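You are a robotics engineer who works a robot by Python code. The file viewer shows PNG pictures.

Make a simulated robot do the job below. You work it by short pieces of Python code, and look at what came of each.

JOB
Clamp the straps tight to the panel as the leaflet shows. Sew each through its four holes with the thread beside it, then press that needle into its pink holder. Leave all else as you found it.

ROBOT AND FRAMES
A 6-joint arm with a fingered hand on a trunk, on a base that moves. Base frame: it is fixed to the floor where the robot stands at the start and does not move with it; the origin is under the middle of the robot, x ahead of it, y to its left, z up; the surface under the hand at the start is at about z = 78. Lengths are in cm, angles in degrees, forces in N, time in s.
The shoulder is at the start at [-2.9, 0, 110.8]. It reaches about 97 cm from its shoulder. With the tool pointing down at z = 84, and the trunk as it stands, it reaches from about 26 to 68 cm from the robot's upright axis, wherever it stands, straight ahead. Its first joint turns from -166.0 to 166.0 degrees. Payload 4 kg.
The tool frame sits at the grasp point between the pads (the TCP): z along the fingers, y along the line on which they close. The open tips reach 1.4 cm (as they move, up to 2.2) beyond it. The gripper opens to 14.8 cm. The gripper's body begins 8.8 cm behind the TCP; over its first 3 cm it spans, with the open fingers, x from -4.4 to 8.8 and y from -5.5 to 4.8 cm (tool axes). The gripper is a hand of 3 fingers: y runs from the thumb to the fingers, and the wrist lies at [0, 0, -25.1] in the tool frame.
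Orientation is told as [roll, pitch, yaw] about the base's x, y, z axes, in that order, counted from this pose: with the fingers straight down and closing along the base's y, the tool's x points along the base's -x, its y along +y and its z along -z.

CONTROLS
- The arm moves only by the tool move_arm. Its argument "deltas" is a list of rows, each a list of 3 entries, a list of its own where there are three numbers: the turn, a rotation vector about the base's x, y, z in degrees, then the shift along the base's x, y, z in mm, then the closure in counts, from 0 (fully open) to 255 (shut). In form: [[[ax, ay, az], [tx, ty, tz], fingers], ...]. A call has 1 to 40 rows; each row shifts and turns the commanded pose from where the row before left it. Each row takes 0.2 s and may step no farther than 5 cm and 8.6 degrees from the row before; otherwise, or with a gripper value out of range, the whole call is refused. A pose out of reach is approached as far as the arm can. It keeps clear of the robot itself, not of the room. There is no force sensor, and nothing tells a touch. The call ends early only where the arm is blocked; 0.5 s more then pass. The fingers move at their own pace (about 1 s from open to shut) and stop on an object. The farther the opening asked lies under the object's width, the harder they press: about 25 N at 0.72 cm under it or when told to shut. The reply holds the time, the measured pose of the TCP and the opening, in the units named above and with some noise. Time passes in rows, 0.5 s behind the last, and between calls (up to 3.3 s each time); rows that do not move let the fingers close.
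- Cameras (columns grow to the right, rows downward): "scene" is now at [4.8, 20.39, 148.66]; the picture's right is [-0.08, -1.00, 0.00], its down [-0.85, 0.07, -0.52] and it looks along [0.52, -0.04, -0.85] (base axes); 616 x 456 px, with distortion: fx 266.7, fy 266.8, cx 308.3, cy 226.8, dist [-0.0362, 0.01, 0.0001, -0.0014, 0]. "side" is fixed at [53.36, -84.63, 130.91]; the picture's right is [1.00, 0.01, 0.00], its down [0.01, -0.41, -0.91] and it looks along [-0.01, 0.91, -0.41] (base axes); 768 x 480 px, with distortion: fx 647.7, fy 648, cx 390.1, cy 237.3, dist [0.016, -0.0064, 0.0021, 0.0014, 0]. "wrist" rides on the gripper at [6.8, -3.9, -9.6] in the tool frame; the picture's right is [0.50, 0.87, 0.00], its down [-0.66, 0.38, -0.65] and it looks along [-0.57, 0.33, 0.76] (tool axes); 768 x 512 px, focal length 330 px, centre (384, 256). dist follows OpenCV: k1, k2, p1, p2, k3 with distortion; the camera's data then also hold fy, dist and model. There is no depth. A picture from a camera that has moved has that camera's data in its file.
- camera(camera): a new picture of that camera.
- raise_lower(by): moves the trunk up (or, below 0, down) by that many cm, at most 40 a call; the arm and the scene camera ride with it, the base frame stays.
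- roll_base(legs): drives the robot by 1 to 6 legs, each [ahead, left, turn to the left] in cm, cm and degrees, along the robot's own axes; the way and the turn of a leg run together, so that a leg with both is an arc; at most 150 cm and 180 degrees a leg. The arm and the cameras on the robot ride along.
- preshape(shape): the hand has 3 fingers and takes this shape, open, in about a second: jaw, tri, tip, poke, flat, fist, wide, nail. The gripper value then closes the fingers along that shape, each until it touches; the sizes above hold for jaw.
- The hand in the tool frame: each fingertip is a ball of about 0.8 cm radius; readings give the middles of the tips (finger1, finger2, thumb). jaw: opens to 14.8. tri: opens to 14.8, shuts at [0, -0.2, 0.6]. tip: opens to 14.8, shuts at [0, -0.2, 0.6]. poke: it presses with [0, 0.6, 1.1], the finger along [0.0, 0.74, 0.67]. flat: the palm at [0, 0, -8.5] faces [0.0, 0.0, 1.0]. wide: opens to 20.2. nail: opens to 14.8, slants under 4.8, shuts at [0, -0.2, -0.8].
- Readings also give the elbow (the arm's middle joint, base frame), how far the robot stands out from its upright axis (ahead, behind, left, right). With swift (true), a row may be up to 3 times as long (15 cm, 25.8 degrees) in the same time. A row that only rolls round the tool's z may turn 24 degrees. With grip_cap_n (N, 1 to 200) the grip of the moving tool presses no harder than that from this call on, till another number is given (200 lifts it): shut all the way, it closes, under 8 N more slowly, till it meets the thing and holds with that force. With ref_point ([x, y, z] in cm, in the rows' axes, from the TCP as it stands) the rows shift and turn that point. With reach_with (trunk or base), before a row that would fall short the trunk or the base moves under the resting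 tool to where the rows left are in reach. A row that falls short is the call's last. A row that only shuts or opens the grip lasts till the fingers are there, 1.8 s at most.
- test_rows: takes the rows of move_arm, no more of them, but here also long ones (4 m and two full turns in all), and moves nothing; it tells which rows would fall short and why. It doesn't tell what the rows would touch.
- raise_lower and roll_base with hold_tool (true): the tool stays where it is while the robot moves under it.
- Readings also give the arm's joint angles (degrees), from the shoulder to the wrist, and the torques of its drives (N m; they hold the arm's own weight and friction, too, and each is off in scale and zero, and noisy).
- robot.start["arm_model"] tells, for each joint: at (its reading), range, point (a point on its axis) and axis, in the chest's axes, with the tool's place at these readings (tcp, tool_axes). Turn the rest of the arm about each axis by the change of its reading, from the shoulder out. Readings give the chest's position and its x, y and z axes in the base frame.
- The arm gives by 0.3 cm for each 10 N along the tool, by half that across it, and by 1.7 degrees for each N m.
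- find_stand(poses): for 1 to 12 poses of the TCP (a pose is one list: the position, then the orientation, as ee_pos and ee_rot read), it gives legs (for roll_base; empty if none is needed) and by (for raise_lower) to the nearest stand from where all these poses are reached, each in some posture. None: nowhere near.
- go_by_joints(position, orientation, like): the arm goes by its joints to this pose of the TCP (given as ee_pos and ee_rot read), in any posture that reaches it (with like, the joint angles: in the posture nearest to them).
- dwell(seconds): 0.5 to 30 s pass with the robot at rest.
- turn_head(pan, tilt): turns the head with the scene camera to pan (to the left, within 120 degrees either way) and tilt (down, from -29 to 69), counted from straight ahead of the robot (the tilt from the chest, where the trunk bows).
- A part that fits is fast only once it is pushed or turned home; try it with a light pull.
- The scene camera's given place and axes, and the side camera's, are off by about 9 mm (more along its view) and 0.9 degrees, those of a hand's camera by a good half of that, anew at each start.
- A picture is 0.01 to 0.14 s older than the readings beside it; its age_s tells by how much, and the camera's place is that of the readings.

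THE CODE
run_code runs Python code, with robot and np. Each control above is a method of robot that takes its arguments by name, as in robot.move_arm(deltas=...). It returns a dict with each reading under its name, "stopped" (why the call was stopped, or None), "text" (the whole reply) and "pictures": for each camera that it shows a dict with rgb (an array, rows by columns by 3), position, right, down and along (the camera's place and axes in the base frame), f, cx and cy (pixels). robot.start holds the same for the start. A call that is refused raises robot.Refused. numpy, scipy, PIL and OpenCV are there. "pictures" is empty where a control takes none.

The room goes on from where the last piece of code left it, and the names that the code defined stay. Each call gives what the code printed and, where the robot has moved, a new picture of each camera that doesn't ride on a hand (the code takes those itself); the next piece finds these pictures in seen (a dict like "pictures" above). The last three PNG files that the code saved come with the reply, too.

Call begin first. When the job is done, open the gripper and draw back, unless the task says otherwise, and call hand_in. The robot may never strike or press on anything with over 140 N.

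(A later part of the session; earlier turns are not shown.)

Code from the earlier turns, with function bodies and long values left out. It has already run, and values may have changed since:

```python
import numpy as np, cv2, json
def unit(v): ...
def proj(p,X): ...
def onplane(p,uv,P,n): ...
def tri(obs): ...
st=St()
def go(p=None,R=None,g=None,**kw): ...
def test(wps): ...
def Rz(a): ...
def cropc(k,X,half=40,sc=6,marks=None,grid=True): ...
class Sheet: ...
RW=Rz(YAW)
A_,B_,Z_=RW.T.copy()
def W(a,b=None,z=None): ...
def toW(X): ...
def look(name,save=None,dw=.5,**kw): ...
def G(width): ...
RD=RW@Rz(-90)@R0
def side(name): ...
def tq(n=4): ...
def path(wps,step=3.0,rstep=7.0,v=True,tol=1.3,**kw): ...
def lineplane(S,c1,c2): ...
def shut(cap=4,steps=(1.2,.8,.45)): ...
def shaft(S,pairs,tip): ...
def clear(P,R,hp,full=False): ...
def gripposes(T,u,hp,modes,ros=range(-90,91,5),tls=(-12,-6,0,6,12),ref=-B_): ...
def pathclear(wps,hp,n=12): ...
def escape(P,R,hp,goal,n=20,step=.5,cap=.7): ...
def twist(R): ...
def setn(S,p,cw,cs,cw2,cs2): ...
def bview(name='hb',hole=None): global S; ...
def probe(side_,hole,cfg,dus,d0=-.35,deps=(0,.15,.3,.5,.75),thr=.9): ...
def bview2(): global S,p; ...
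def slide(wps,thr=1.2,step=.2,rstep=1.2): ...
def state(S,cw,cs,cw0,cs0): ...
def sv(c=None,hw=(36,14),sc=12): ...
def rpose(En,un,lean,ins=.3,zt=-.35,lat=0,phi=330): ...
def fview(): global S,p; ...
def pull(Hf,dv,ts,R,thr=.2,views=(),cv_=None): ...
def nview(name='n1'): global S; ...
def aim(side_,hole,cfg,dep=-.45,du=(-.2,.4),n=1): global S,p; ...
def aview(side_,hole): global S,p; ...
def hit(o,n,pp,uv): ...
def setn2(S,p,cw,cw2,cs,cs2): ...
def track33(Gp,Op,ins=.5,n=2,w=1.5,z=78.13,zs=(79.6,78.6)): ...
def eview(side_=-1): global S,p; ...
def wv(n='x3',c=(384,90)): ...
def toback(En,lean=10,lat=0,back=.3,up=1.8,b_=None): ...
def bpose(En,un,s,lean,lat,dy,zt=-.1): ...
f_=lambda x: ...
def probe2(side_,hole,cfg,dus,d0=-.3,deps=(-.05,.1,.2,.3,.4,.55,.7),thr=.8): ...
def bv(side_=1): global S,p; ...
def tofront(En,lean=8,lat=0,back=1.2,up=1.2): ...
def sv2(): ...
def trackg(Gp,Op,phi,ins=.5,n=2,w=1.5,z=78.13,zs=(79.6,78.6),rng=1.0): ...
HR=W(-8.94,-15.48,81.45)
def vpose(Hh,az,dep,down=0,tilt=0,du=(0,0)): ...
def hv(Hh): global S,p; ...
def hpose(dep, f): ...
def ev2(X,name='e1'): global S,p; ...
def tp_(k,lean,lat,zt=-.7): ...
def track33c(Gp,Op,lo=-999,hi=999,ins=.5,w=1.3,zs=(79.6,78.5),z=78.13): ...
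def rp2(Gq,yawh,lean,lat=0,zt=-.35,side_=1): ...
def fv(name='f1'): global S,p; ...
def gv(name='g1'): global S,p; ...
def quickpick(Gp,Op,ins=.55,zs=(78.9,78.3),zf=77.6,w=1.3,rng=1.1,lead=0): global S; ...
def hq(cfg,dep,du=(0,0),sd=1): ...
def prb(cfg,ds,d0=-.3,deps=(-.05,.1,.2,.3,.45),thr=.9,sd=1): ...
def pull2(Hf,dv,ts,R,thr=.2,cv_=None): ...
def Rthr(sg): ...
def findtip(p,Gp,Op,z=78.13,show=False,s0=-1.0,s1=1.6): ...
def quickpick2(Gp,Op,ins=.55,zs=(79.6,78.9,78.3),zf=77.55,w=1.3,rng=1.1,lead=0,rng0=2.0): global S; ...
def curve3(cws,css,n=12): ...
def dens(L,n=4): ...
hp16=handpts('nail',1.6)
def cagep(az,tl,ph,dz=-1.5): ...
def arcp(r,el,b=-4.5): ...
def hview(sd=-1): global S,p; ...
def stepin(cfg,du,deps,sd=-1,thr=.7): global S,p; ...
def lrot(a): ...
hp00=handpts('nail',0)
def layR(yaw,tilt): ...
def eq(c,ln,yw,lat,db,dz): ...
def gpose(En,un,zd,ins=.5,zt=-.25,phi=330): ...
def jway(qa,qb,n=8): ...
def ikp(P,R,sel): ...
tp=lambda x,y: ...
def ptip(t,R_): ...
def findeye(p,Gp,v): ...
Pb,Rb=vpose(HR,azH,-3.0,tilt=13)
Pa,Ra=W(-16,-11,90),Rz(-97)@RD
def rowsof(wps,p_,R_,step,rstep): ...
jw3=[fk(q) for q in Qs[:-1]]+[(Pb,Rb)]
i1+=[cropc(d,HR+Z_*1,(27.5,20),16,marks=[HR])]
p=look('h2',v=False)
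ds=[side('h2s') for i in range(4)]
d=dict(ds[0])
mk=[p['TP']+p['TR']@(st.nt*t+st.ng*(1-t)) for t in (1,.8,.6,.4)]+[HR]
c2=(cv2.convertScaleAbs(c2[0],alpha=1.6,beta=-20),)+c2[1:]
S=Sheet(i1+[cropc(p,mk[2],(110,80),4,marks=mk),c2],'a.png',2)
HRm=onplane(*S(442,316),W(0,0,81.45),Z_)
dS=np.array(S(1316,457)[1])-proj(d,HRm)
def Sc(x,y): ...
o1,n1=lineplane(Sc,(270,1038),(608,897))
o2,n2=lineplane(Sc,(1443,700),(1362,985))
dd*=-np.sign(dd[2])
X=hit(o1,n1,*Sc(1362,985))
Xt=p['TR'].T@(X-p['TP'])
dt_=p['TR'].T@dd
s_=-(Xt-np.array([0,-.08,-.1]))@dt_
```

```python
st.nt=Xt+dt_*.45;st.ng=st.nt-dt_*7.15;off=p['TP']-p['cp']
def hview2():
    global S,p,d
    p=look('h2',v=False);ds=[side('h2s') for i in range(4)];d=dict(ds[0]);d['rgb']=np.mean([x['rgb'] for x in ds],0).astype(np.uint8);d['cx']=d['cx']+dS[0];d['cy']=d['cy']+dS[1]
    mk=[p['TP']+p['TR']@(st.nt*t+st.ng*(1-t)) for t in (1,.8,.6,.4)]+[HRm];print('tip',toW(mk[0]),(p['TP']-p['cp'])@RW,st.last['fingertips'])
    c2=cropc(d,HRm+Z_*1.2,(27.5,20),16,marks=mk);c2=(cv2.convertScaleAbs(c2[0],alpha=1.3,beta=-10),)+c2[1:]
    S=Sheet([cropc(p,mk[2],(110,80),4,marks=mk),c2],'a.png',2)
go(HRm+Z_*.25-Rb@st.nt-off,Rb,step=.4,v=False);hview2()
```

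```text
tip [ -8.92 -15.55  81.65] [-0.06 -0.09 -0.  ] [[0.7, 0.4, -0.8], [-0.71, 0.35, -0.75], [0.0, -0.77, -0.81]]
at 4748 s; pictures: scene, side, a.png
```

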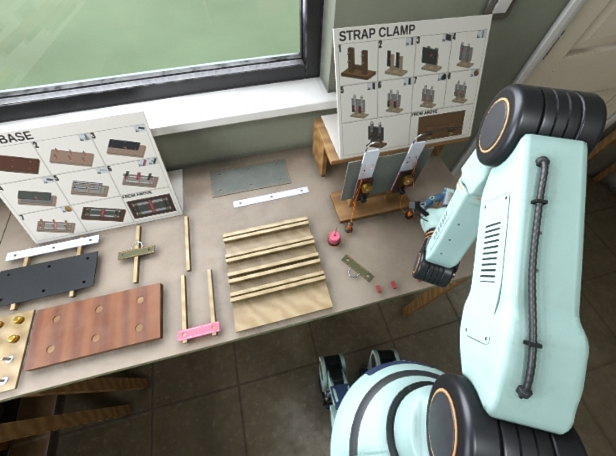

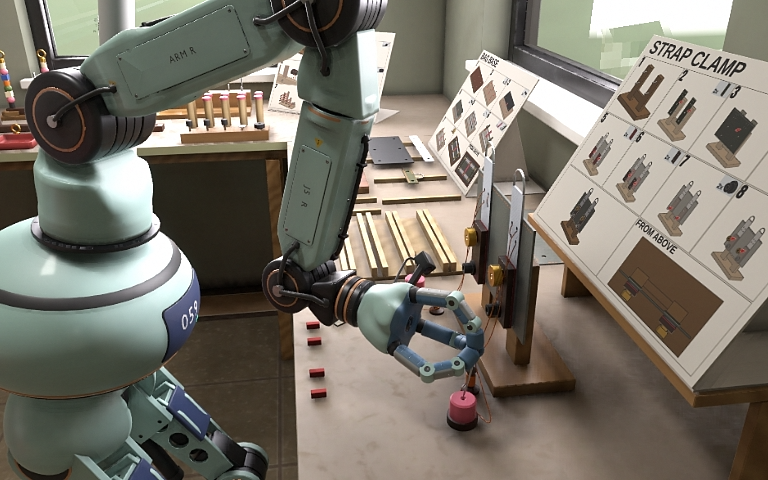

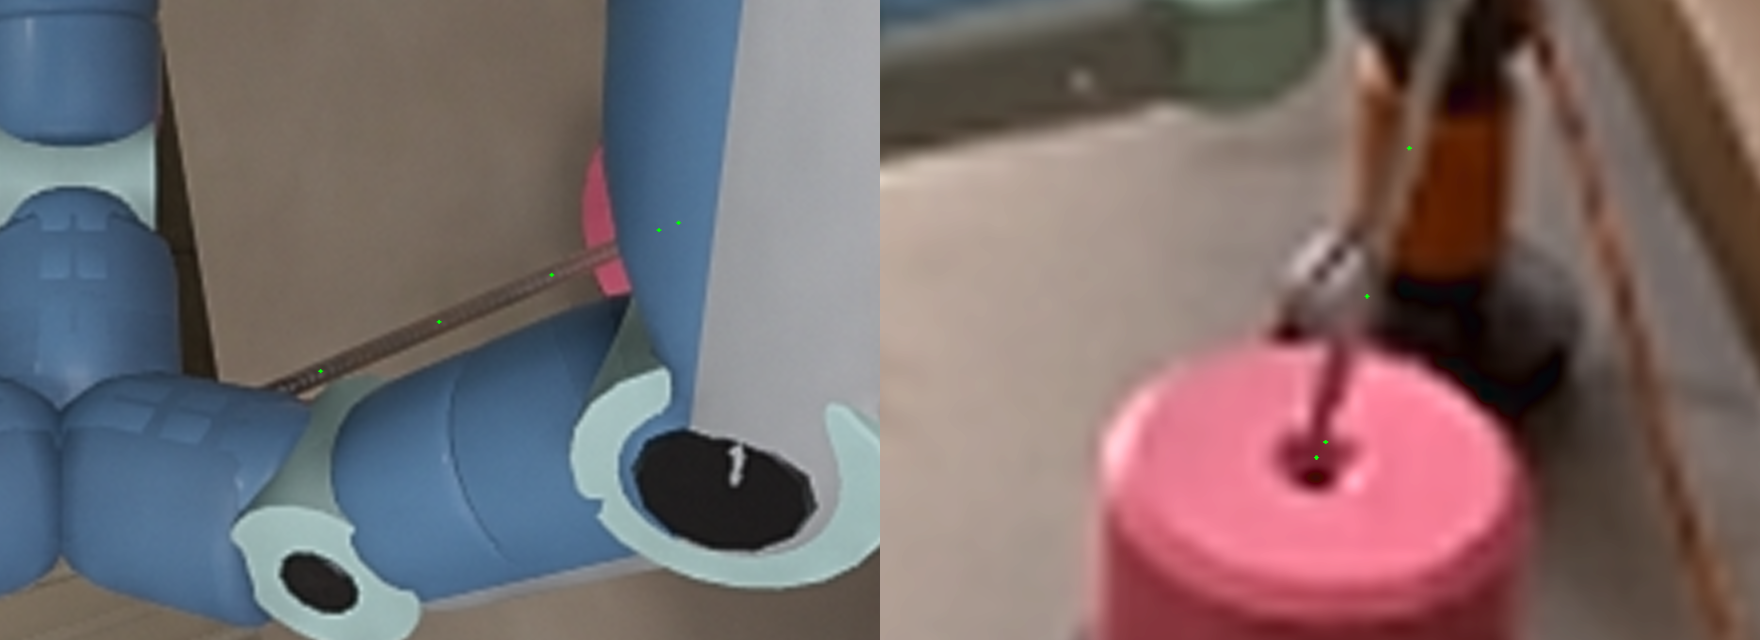

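```python
off=p['TP']-p['cp'];pinv=st.ng+dt_*.3;Lp=6.85;u0=-(Rb@dt_);Rh=Rb
def hposeR(dep,f):
    u=unit(u0*(1-f)+Z_*f);return HRm-Z_*dep+u*Lp-Rh@pinv-off,Rh
print(toW(hposeR(-.2,0)[0]),toW(st.p))
t0=tq(3)
for dep,f in ((.1,0),(.4,.05),(.7,.3),(.9,.6),(1.1,.85),(1.3,1)):
    go(*hposeR(dep,f),step=.2,v=False);dt=tq(1)-t0;print(dep,f,np.round(dt,2))
    if abs(dt[5])>.8: break
hview2()
```

```text
[ -7.69 -16.28  88.62] [ -7.68 -16.33  88.63]
0.1 0 [ 0.11  0.03  0.01  0.05 -0.03 -0.01 -0.01]
0.4 0.05 [-0.05 -0.11 -0.04  0.02  0.02  0.02  0.03]
0.7 0.3 [ 0.06 -0.21 -0.06  0.24 -0.02  0.01 -0.01]
0.9 0.6 [ 0.26 -0.01 -0.04  0.53  0.   -0.   -0.03]
1.1 0.85 [-0.13  0.26 -0.1   0.7  -0.04  0.01 -0.04]
1.3 1 [-0.18  0.02 -0.03  0.61  0.    0.08  0.01]
tip [ -9.96 -14.78  80.32] [-0.06 -0.08  0.07] [[0.7, 0.4, -0.8], [-0.55, 0.26, -0.76], [0.0, -0.77, -0.81]]
at 4759 s; pictures: scene, side, a.png
```

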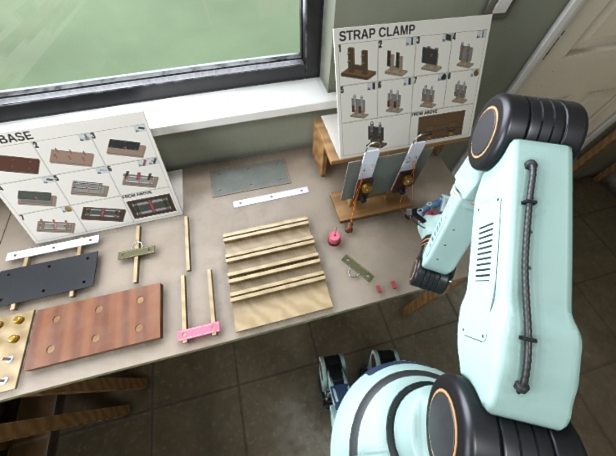

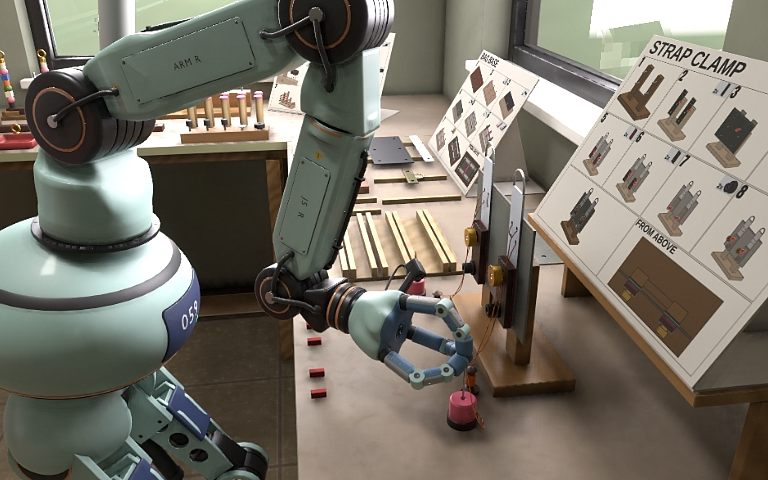

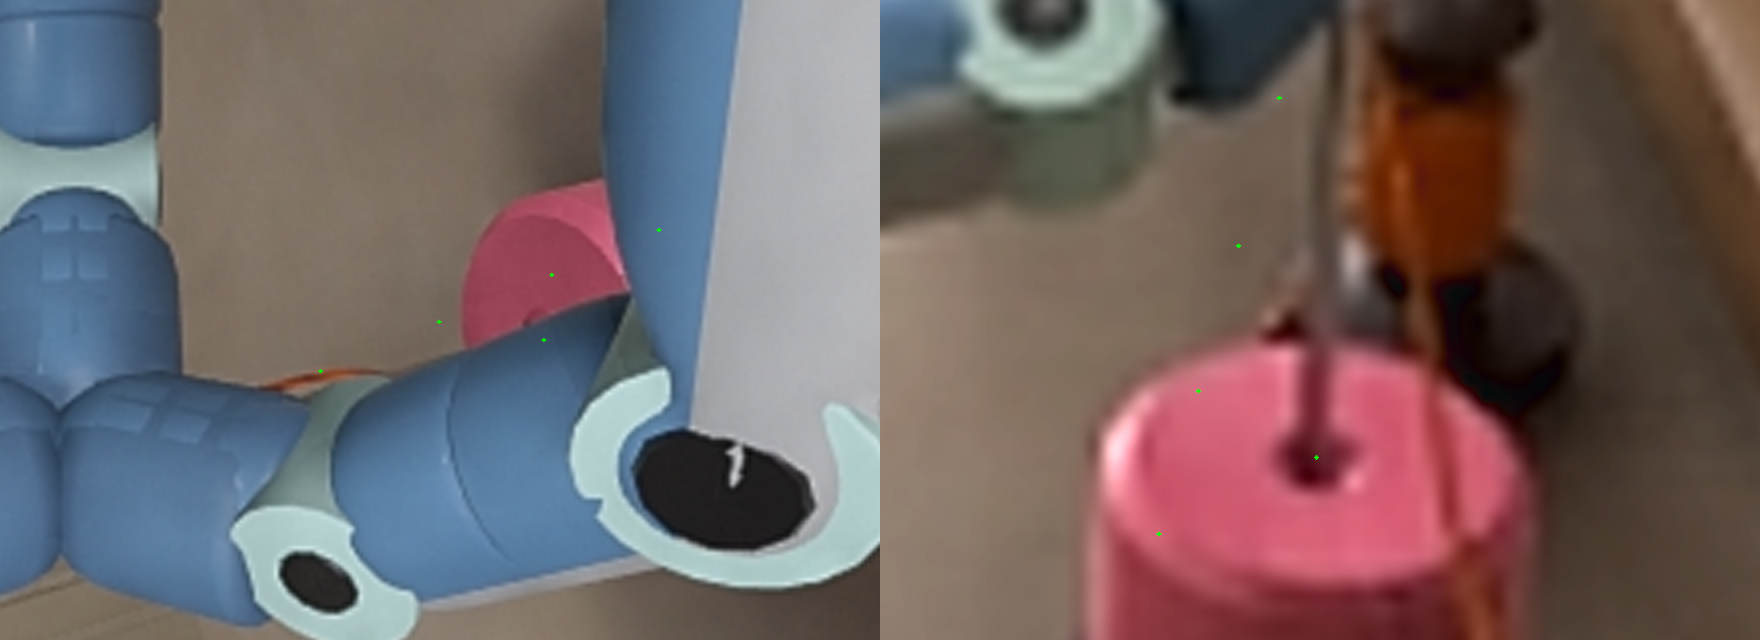

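```python
print([np.round(clear(hposeR(x,1)[0]+off,Rh,hp00),2) for x in (1.9,2.5,3.0,3.4)])
for dep in (1.5,1.7,1.85,2.0,2.1,2.2):
    go(*hposeR(dep,1),step=.2,v=False);dt=tq(1)-t0;print(dep,np.round(dt,2),st.last['ee_pos'],st.last['fingertips'])
    if abs(dt[5])>.8: break
hview2()
```

```text
[np.float64(2.4), np.float64(1.95), np.float64(1.62), np.float64(1.36)]
1.5 [ 0.22  0.02 -0.1   1.    0.   -0.02 -0.02] [61.53, -21.42, 87.01] [[0.7, 0.4, -0.8], [-0.55, 0.26, -0.76], [0.0, -0.77, -0.81]]
1.7 [ 0.11  0.19  0.06  0.71 -0.04  0.06 -0.03] [61.42, -21.51, 86.82] [[0.7, 0.4, -0.8], [-0.55, 0.26, -0.76], [0.0, -0.77, -0.81]]
1.85 [-0.05  0.1  -0.15  0.83  0.01  0.08 -0.04] [61.6, -21.54, 86.68] [[0.7, 0.4, -0.8], [-0.55, 0.26, -0.76], [0.0, -0.77, -0.81]]
2.0 [ 0.2   0.15  0.03  0.81  0.    0.08 -0.04] [61.44, -21.47, 86.54] [[0.7, 0.4, -0.8], [-0.55, 0.26, -0.76], [0.0, -0.77, -0.81]]
2.1 [ 0.02 -0.36  0.28  0.91  0.    0.06 -0.02] [61.5, -21.37, 86.43] [[0.7, 0.4, -0.8], [-0.55, 0.26, -0.76], [0.0, -0.77, -0.81]]
2.2 [ 0.21  0.14 -0.25  1.04 -0.02  0.03  0.02] [61.47, -21.49, 86.3] [[0.7, 0.4, -0.8], [-0.55, 0.26, -0.76], [0.0, -0.77, -0.81]]
tip [ -9.97 -14.76  79.3 ] [-0.07 -0.05 -0.06] [[0.7, 0.4, -0.8], [-0.55, 0.26, -0.76], [0.0, -0.77, -0.81]]
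at 4767 s; pictures: scene, side, a.png
```

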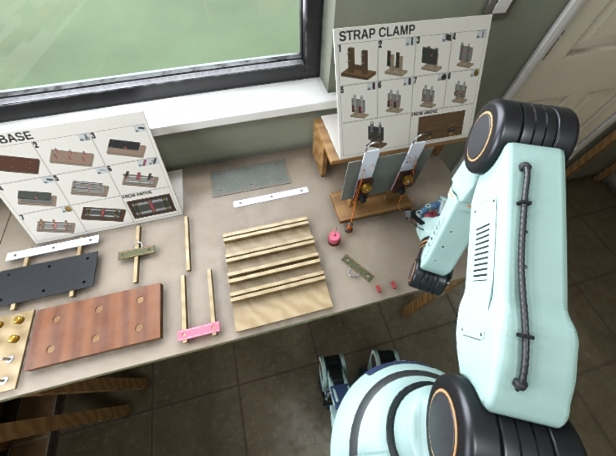

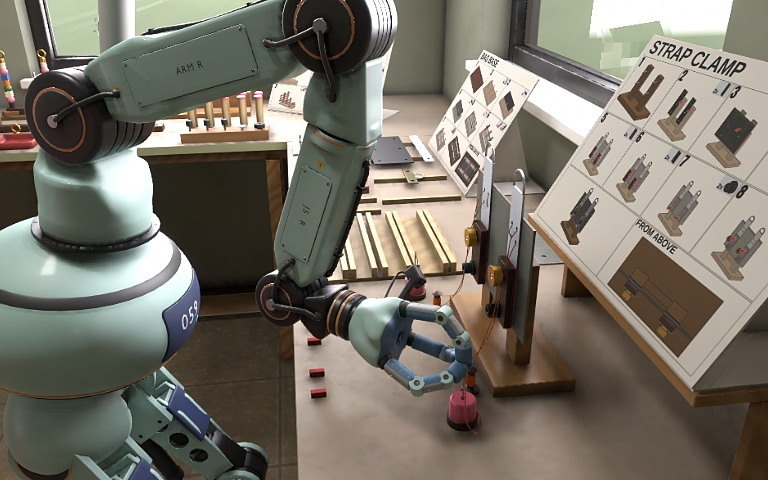

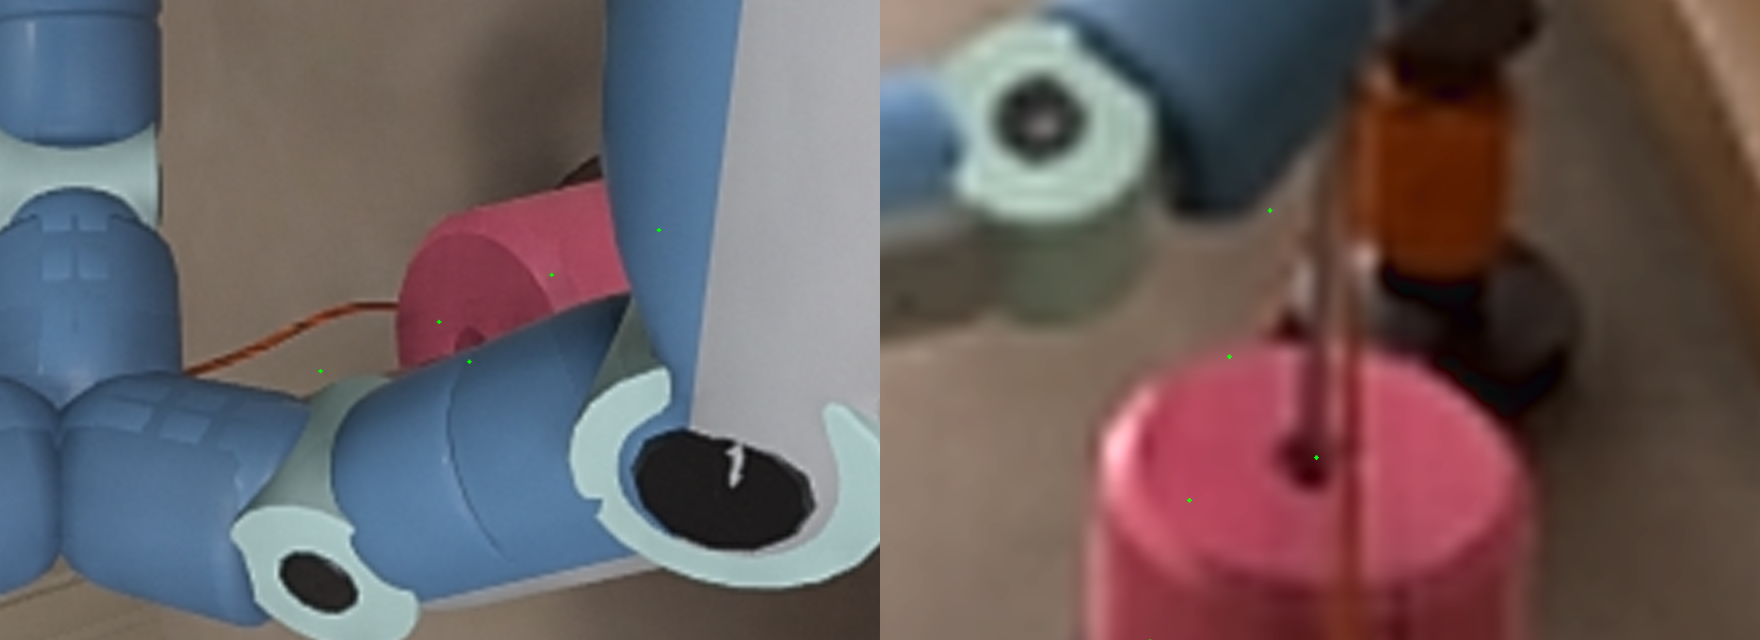

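```python
c2=cropc(d,HRm+Z_*3.5,(36.67,26.67),12,marks=[HRm+Z_*4.7,p['TP']]);c2=(cv2.convertScaleAbs(c2[0],alpha=1.3,beta=-10),)+c2[1:]
S=Sheet([cropc(p,(360,230),(110,80),4,marks=[HRm+Z_*x for x in (0,1,2,3,4,4.7)]),c2],'a.png',2);print(toW(p['TP']))
```

```text
[ -8.79 -15.63  86.28]
at 4767 s; pictures: a.png
```

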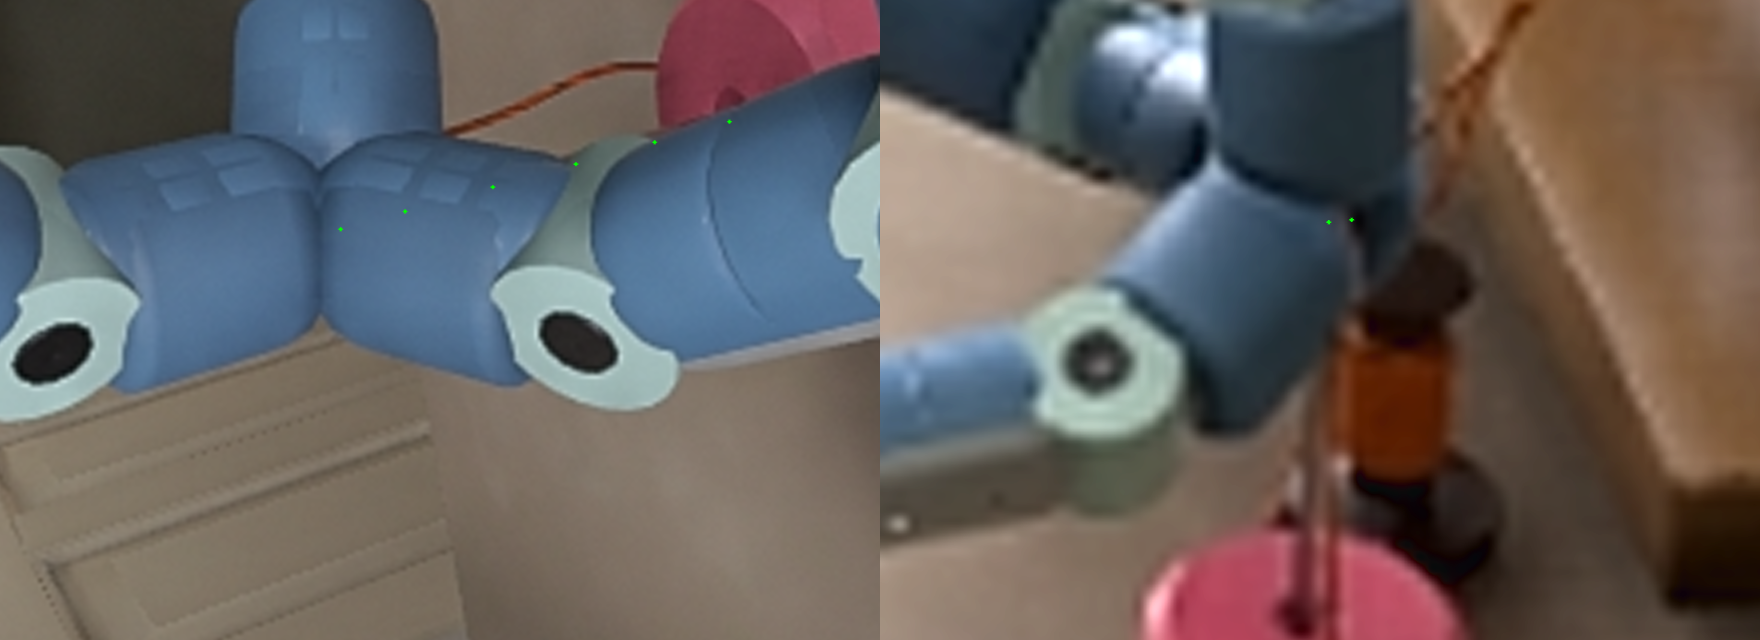

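```python
go(g=255,v=False,grip_cap_n=12);print(np.round(tq(2)-t0,2),st.last['fingertips'])
for dep in np.arange(2.3,3.5,.1):
    go(*hposeR(dep,1),step=.2,v=False);dt=tq(1)-t0;print(round(dep,2),np.round(dt,2),st.last['ee_pos'][2],st.last['fingertips'])
    if abs(dt[5])>2.2: break
hview2();c2=cropc(d,HRm+Z_*3.5,(36.67,26.67),12,marks=[HRm+Z_*4.7,p['TP']]);c2=(cv2.convertScaleAbs(c2[0],alpha=1.3,beta=-10),)+c2[1:]
S=Sheet([cropc(p,(360,230),(110,80),4,marks=[HRm+Z_*x for x in (0,1,2,3,4,4.7)]),c2],'a.png',2);print(toW(p['TP']))
```

```text
[ 0.01 -0.11  0.02  0.81 -0.02  0.04 -0.01] [[0.7, 0.4, -0.8], [-0.55, 0.26, -0.76], [0.0, -0.77, -0.81]]
2.3 [ 0.01 -0.08  0.12  0.8  -0.01  0.01 -0.02] 86.21 [[0.7, 0.4, -0.8], [-0.55, 0.26, -0.76], [0.0, -0.77, -0.81]]
2.4 [ 0.16  0.15 -0.14  0.64  0.02  0.01 -0.02] 86.21 [[0.7, 0.4, -0.8], [-0.55, 0.26, -0.76], [0.0, -0.77, -0.81]]
2.5 [ 0.16 -0.89 -0.08  0.29  0.02 -0.37 -0.04] 86.17 [[0.7, 0.4, -0.8], [-0.55, 0.26, -0.76], [0.0, -0.77, -0.81]]
2.6 [-0.94  0.67  0.04  1.74 -0.35  0.58  0.02] 85.97 [[0.7, 0.4, -0.8], [-0.55, 0.32, -0.77], [0.0, -0.77, -0.81]]
2.7 [-0.62  1.56 -0.14  1.74 -0.23  0.95  0.  ] 85.96 [[0.7, 0.4, -0.8], [-0.55, 0.32, -0.77], [0.0, -0.77, -0.81]]
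2.8 [-0.3   2.86 -0.1   2.85 -0.24  1.76 -0.01] 85.93 [[0.7, 0.4, -0.8], [-0.55, 0.32, -0.77], [0.08, -0.6, -0.77]]
2.9 [-0.75  3.77 -0.18  3.08 -0.25  2.24 -0.02] 85.91 [[0.75, 0.53, -0.75], [-0.55, 0.32, -0.77], [0.08, -0.6, -0.77]]
tip [ -9.92 -14.78  78.86] [-0.03 -0.06  0.21] [[0.75, 0.53, -0.75], [-0.55, 0.32, -0.77], [0.08, -0.6, -0.77]]
[ -8.75 -15.65  85.84]
at 4777 s; pictures: scene, side, a.png
```

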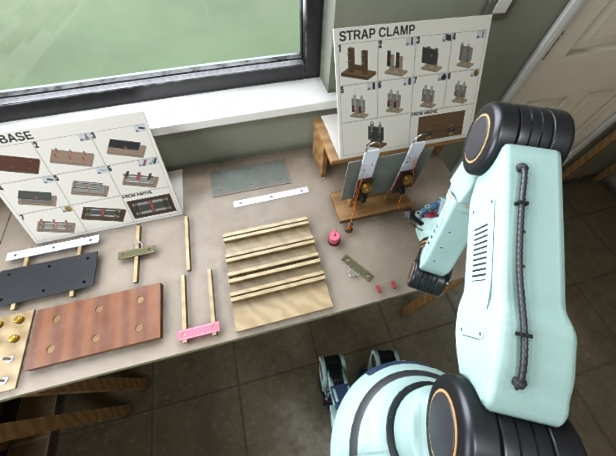

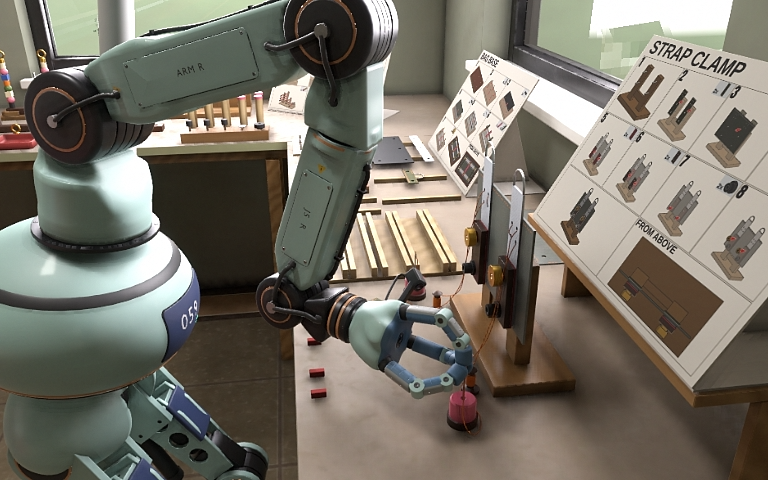

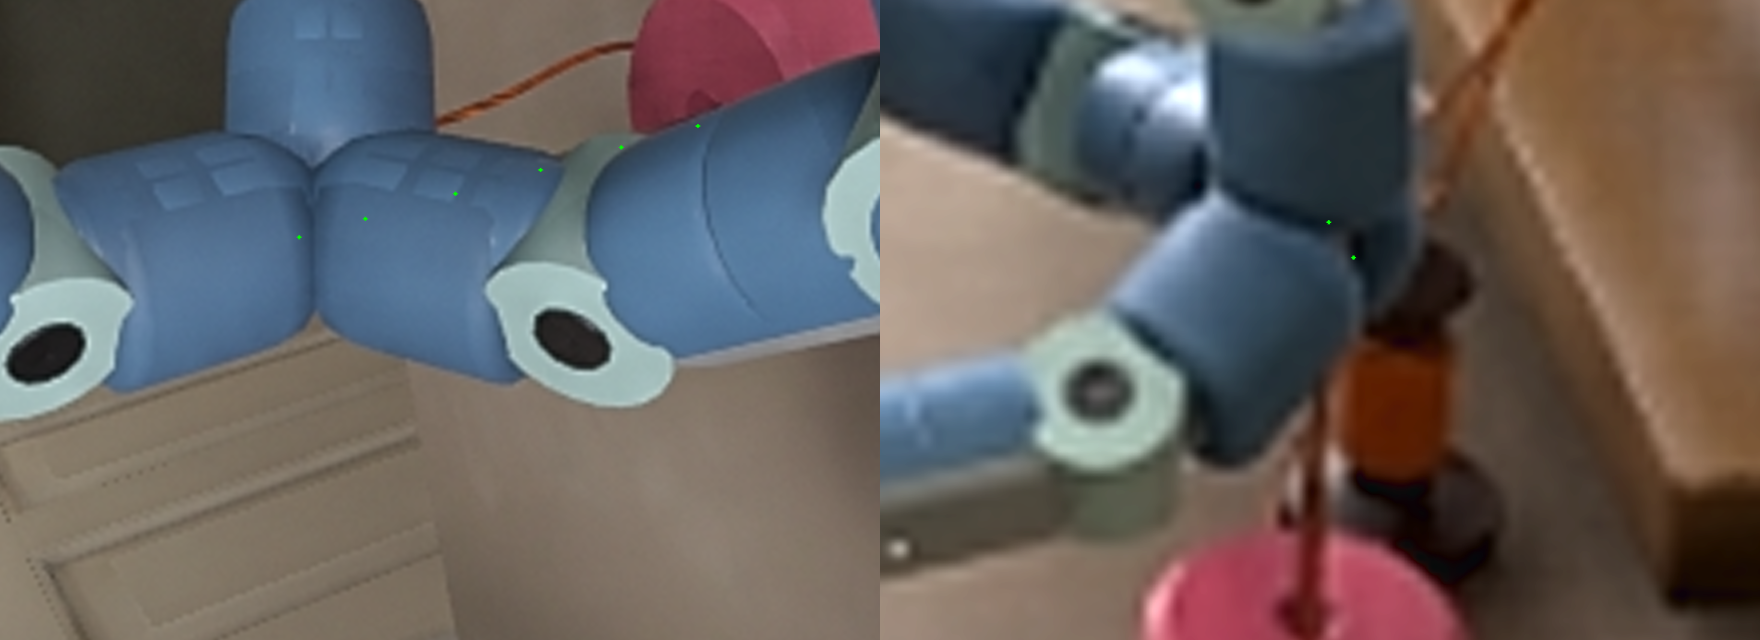

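```python
go(g=255,v=False,grip_cap_n=18)
for dep in (3.0,3.1,3.2):
    go(*hposeR(dep,1),step=.2,v=False);dt=tq(2)-t0;print(round(dep,2),np.round(dt,2),st.last['ee_pos'][2],st.last['fingertips'])
    if abs(dt[5])>3.0: break
for dep in (2.8,2.6,2.5,2.4,2.3,2.2):
    go(*hposeR(dep,1),step=.2,v=False);dt=tq(2)-t0;print(round(dep,2),np.round(dt,2),st.last['ee_pos'][2],st.last['fingertips'])
    if dt[5]<-.6: break
```

```text
3.0 [-0.4   4.73  0.11  3.9  -0.28  2.79 -0.01] 85.88 [[0.75, 0.53, -0.75], [-0.56, 0.44, -0.86], [0.08, -0.6, -0.77]]
3.1 [-0.41  5.25  0.14  3.96 -0.35  3.07 -0.01] 85.86 [[0.75, 0.53, -0.75], [-0.56, 0.44, -0.86], [0.08, -0.6, -0.77]]
2.8 [-0.05  2.73  0.08  2.41 -0.13  1.62 -0.02] 85.89 [[0.75, 0.53, -0.75], [-0.58, 0.17, -0.89], [0.08, -0.6, -0.77]]
2.6 [ 0.02  0.1  -0.03  0.63 -0.07  0.04 -0.03] 85.93 [[0.67, 0.35, -0.85], [-0.58, 0.17, -0.89], [0.07, -0.71, -0.81]]
2.5 [-0.11  0.05 -0.04  0.84 -0.03  0.01 -0.  ] 86.06 [[0.67, 0.35, -0.85], [-0.57, 0.34, -0.81], [0.07, -0.71, -0.81]]
2.4 [ 0.1   0.06  0.    1.   -0.    0.11 -0.03] 86.21 [[0.67, 0.35, -0.85], [-0.57, 0.34, -0.81], [0.07, -0.71, -0.81]]
2.3 [ 0.2   0.07  0.1   0.75 -0.01  0.06 -0.02] 86.22 [[0.67, 0.35, -0.85], [-0.57, 0.34, -0.81], [0.07, -0.71, -0.81]]
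2.2 [-0.05  0.24 -0.03  1.   -0.02  0.03  0.  ] 86.31 [[0.67, 0.35, -0.85], [-0.57, 0.34, -0.81], [0.07, -0.71, -0.81]]
at 4792 s; pictures: scene, side
```

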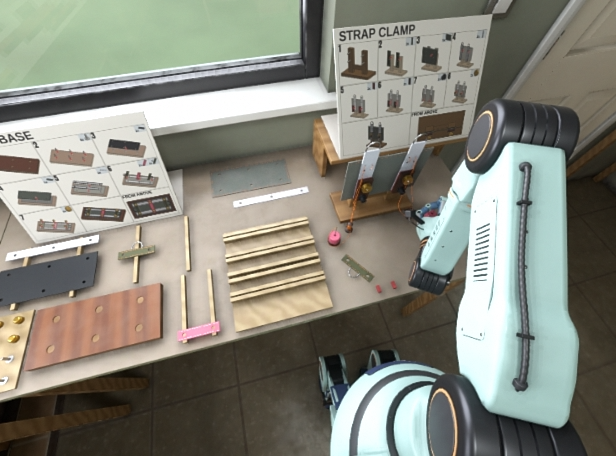

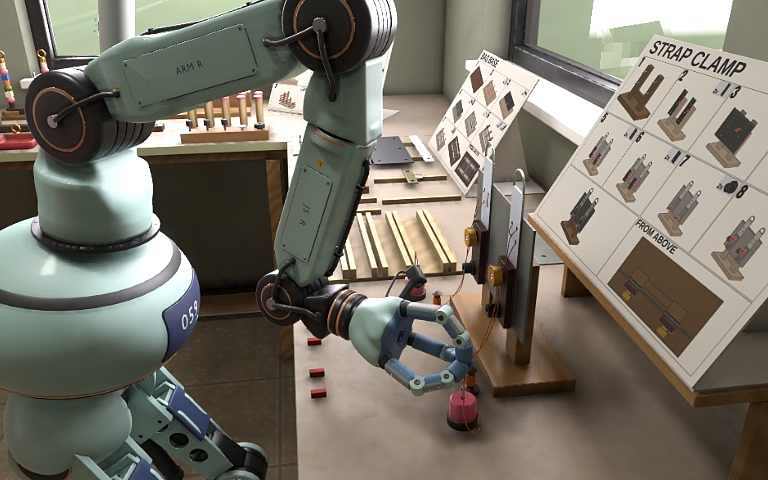

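```python
hview2();i1=[cropc(d,HRm+Z_*3.5,(36.67,26.67),12,marks=[HRm+Z_*4.7,p['TP']])]
for dep in (2.4,2.5,2.6,2.7,2.8,2.9,3.0):
    go(*hposeR(dep,1),step=.2,v=False);dt=tq(1)-t0;print(round(dep,2),np.round(dt,2),st.last['ee_pos'][2],st.last['fingertips'])
    if abs(dt[5])>2.6: break
go(*hposeR(2.6,1),step=.2,v=False)
go(g=G(.6),v=False,grip_cap_n=5);go(g=G(1.6),v=False)
go(st.p-Rh[:,2]*2.0+Z_*.3,step=.5,v=False)
hview2();c2=cropc(d,HRm+Z_*3.5,(36.67,26.67),12,marks=[HRm+Z_*4.7,HRm])
S=Sheet(i1+[c2,cropc(p,HRm+Z_*3,(110,80),4,marks=[HRm+Z_*x for x in (0,1,2,3,4,4.7)])],'a.png',2);print(toW(p['TP']))
```

```text
tip [ -9.92 -14.78  79.38] [-0.02 -0.07  0.03] [[0.72, 0.32, -0.88], [-0.57, 0.34, -0.81], [0.07, -0.71, -0.81]]
2.4 [ 0.09 -0.23  0.05  1.05 -0.01  0.03 -0.02] 86.16 [[0.72, 0.32, -0.88], [-0.57, 0.34, -0.81], [0.07, -0.71, -0.81]]
2.5 [ 0.21  0.08 -0.05  1.19 -0.03  0.02 -0.01] 86.02 [[0.72, 0.32, -0.88], [-0.57, 0.34, -0.81], [0.07, -0.71, -0.81]]
2.6 [ 0.57  0.16 -0.01  1.2   0.12  0.03 -0.04] 85.96 [[0.72, 0.32, -0.88], [-0.57, 0.34, -0.81], [0.07, -0.71, -0.81]]
2.7 [ 0.38  1.31 -0.1   1.82  0.01  0.8  -0.04] 85.94 [[0.72, 0.32, -0.88], [-0.57, 0.34, -0.81], [0.07, -0.71, -0.81]]
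2.8 [ 0.3   2.27  0.07  2.52 -0.08  1.46 -0.02] 85.93 [[0.72, 0.32, -0.88], [-0.57, 0.34, -0.81], [0.07, -0.71, -0.81]]
2.9 [ 0.34  3.71 -0.11  3.32 -0.05  2.22 -0.01] 85.92 [[0.72, 0.32, -0.88], [-0.57, 0.34, -0.81], [0.07, -0.71, -0.81]]
3.0 [ 0.09  4.84 -0.18  3.93 -0.15  2.82 -0.04] 85.88 [[0.69, 0.48, -0.9], [-0.59, 0.35, -0.72], [0.05, -0.55, -0.78]]
tip [-11.58 -13.53  79.55] [-0.07 -0.05  0.04] [[1.42, 0.79, -0.77], [-1.42, 0.73, -0.81], [-0.03, -1.57, -0.81]]
[-10.36 -14.42  86.52]
at 4810 s; pictures: scene, side, a.png
```

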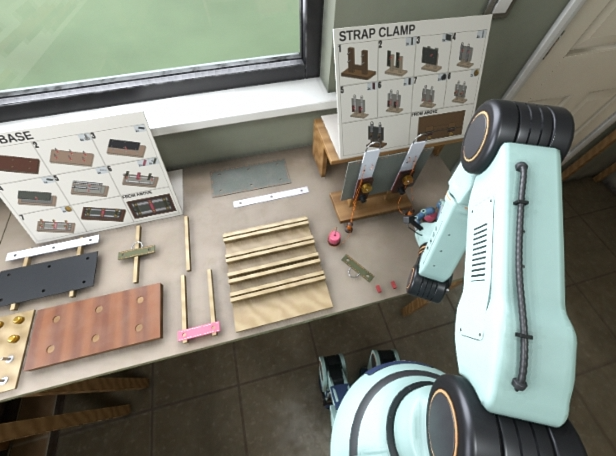

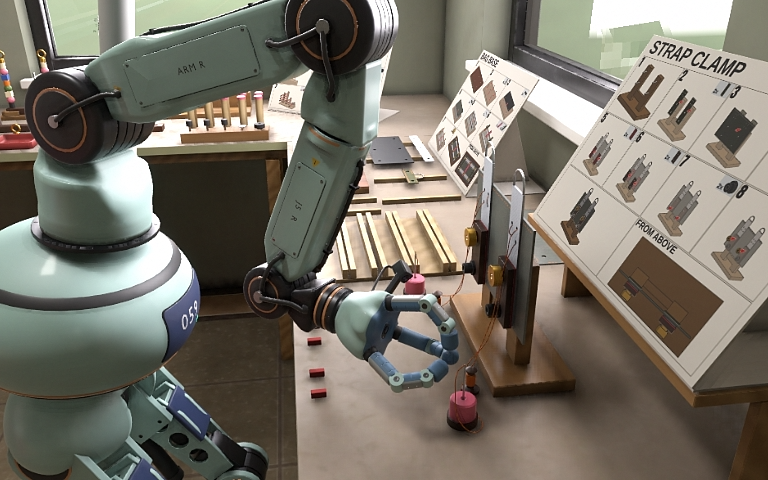

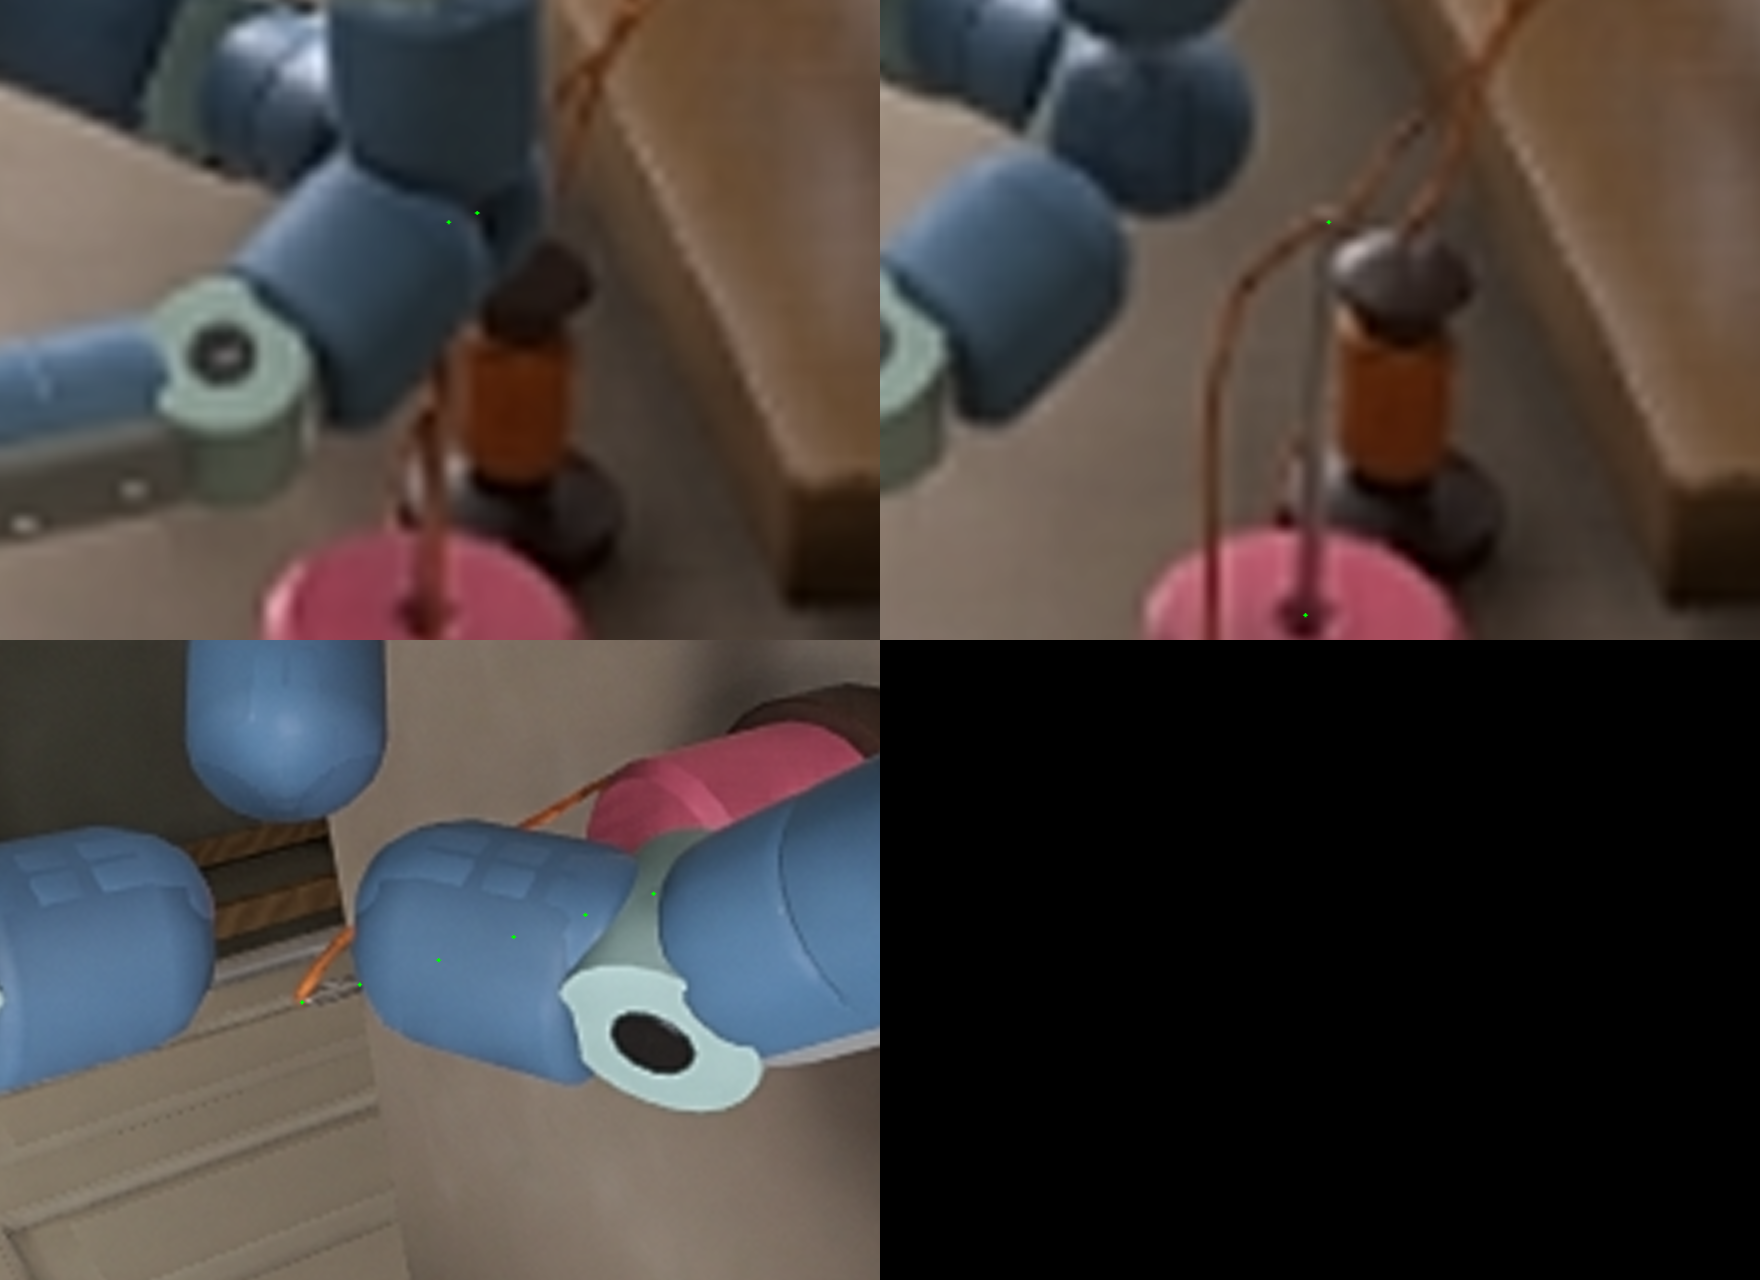

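```python
wp=[(st.p-Rh[:,2]*1.0+Z_*1.5,Rh),(W(-10,-14.7,91),Rh)]
path(wp,step=1,v=False)
back=[(Pb,Rb)]+jw3[:-1][::-1]+[(Pa,Ra)]
rows=rowsof(back,st.p,st.R,1.5,4.5);tx=robot.test_rows(deltas=rows[:40])['text'];print(len(rows),tx,np.array(pathclear(back,hp16)));assert 'every' in tx
path(back,step=1.5,rstep=4.5,v=False,tol=2);print(st.last['joint angles'])
Rv=Rz(60)@RD
wp=[(W(-14,-13,91),Rz(-30)@RD),(HRm+Z_*8.5,Rz(30)@RD)];print(test(wp),pathclear(wp,hp16))
for y_ in (0,15,30,45,60,90): print(y_,clear(HRm+Z_*2.5,Rz(y_)@RD,hp16,True)[:3])
path(wp,step=2,v=False)
p=look('h3',v=False);d=side('h3s');d['cx']=d['cx']+dS[0];d['cy']=d['cy']+dS[1];mk=[HRm+Z_*x for x in (0,4.7)]
S=Sheet([cropc(p,HRm+Z_*2,(110,80),4,marks=mk),cropc(d,HRm+Z_*2,(55,40),8,marks=mk)],'a.png',2);print((p['TP']-p['cp'])@RW,p['nloc'])
```

```text
27 every row is in reach
fingertips at the last pose, as now bent (base frame): [[55.0, -18.9, 90.8], [52.2, -19.0, 90.8], [53.5, -16.6, 90.8]] [4.51 4.51 5.27 5.93 6.23 6.01 5.65 5.44 5.4 ]
[24.6, 21.7, 0.0, 116.4, 6.1, 34.5, 57.6]
every row is in reach
fingertips at the last pose, as now bent (base frame): [[60.9, -19.8, 90.8], [62.7, -22.0, 90.8], [60.0, -22.4, 90.8]] [np.float64(5.4), np.float64(4.45)]
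0 (np.float64(2.41), array([ 1.36,  0.78, -0.86,  0.8 ]), array([-10.8,  -7.3, -17.2, -13.6,  78. ,  81.6]))
15 (np.float64(2.41), array([ 1.36,  0.78, -0.86,  0.8 ]), array([-10.8,  -7.3, -17.2, -13.6,  78. ,  81.6]))
30 (np.float64(2.41), array([ 1.36,  0.78, -0.86,  0.8 ]), array([-10.8,  -7.3, -17.2, -13.6,  78. ,  81.6]))
45 (np.float64(2.41), array([ 1.36,  0.78, -0.86,  0.8 ]), array([-10.8,  -7.3, -17.2, -13.6,  78. ,  81.6]))
60 (np.float64(2.41), array([ 1.36,  0.78, -0.86,  0.8 ]), array([-10.8,  -7.3, -17.2, -13.6,  78. ,  81.6]))
90 (np.float64(2.41), array([ 1.36,  0.78, -0.86,  0.8 ]), array([-10.8,  -7.3, -17.2, -13.6,  78. ,  81.6]))
[-0.1  -0.06 -0.01] 0
at 4822 s; pictures: scene, side, a.png
```

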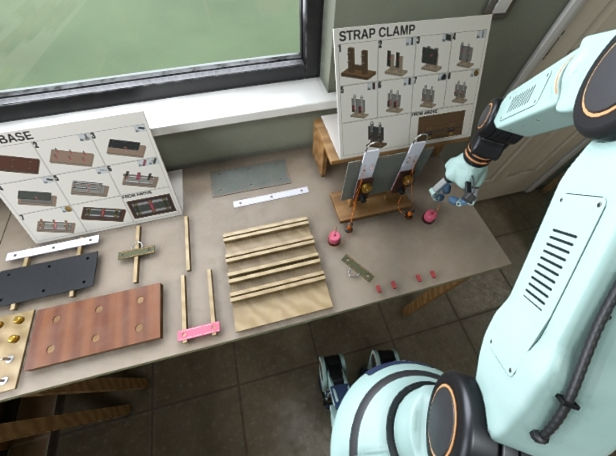

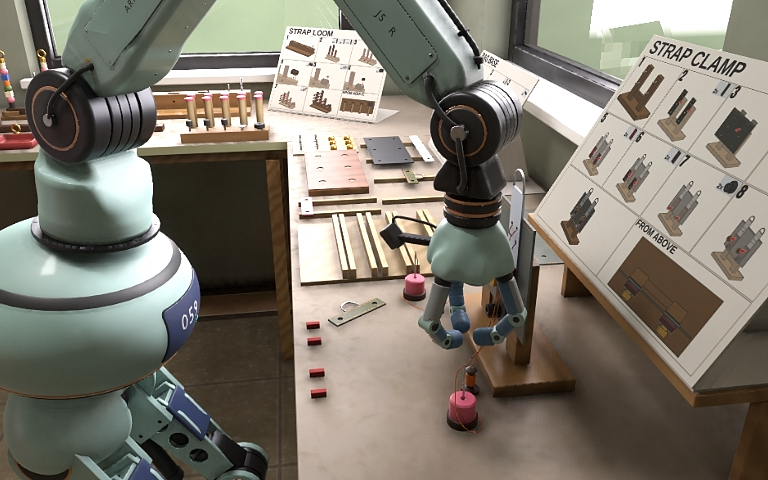

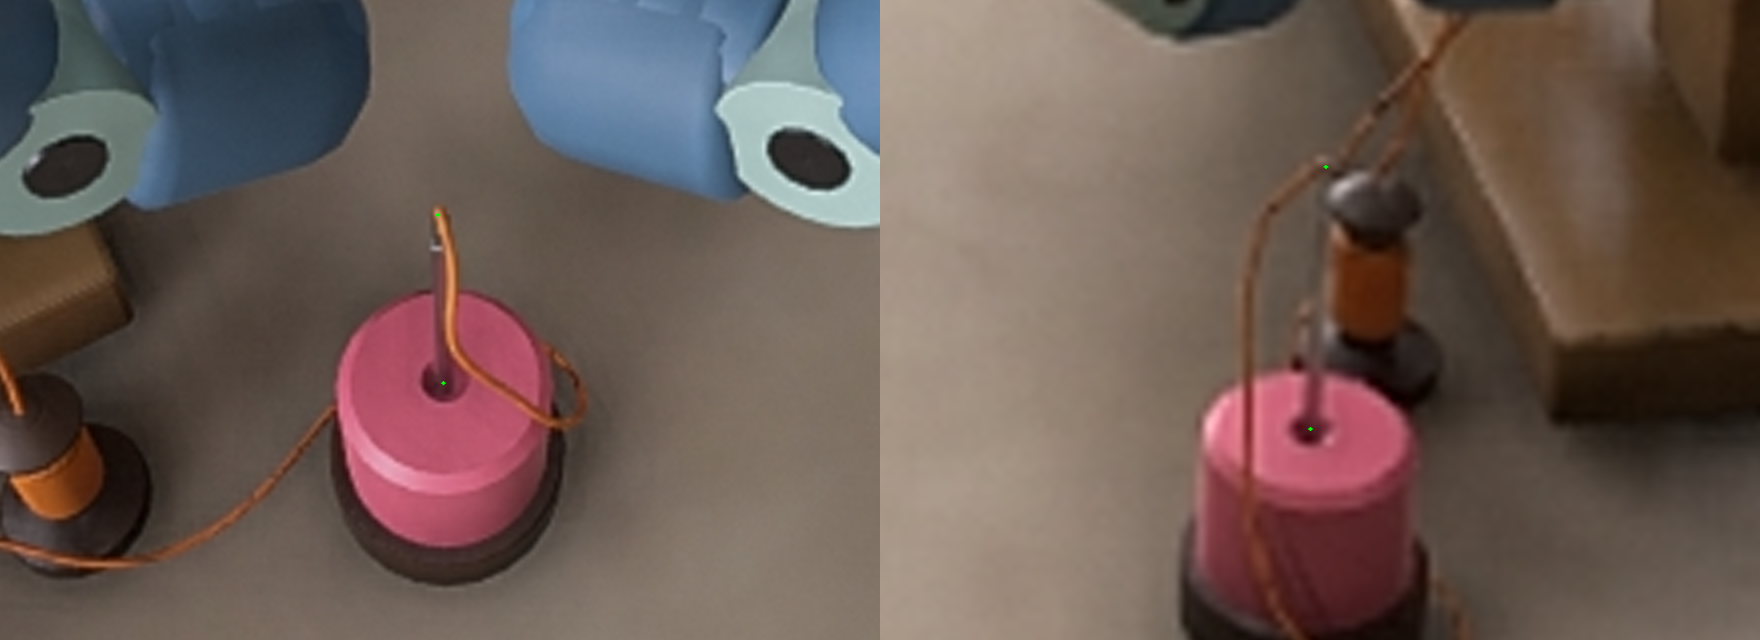

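```python
off=p['TP']-p['cp'];Rv=st.R.copy();Pv=HRm+Z_*2.6-Rv@np.array([0,-.05,0])-off*[1,1,0]
go(Pv+Z_*2.2,Rv,step=1,v=False);go(Pv,Rv,step=.5,v=False)
def nv():
    p=look('h4',v=False);print(toW(p['TP']),st.last['fingertips']);return cropc(p,HRm+Z_*3,(73.34,53.34),6,marks=[HRm,HRm+Z_*4.7])
fr=[nv()];t0=tq(3)
shut(5,(.7,));print(np.round(tq(2)-t0,2));fr.append(nv());t0=tq(3)
for dz in (.1,.2,.3,.4,.5):
    go(Pv+Z_*dz,Rv,step=.1,v=False);dt=tq(3)-t0;print(dz,np.round(dt,2),st.last['ee_pos'][2])
    if abs(dt[1])>1.0: break
fr.append(nv())
S=Sheet(fr,'a.png',2)
```

```text
[ -8.83 -15.44  84.05] [[1.42, 0.79, -0.77], [-1.42, 0.73, -0.81], [-0.03, -1.57, -0.81]]
0.01 [[0.69, 0.31, -0.69], [-0.62, 0.42, -0.81], [0.02, -0.78, -0.85]]
[-0.27  0.23 -0.07  0.07 -0.01 -0.03  0.03]
[ -8.83 -15.44  84.05] [[0.64, 0.29, -0.6], [-0.62, 0.42, -0.81], [0.05, -0.74, -0.82]]
0.1 [-0.19 -0.12  0.1   0.03 -0.02  0.02  0.01] 84.09
0.2 [ 0.04  0.06  0.07  0.02 -0.01 -0.01  0.02] 84.19
0.3 [-0.14  0.16 -0.16  0.13  0.02  0.01  0.01] 84.34
0.4 [-0.12  0.09  0.09  0.    0.    0.01  0.  ] 84.43
0.5 [-0.11  0.31  0.09 -0.02 -0.02 -0.02  0.01] 84.53
[ -8.96 -15.41  84.53] [[0.64, 0.29, -0.6], [-0.62, 0.42, -0.81], [0.05, -0.74, -0.82]]
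at 4843 s; pictures: scene, side, a.png
```

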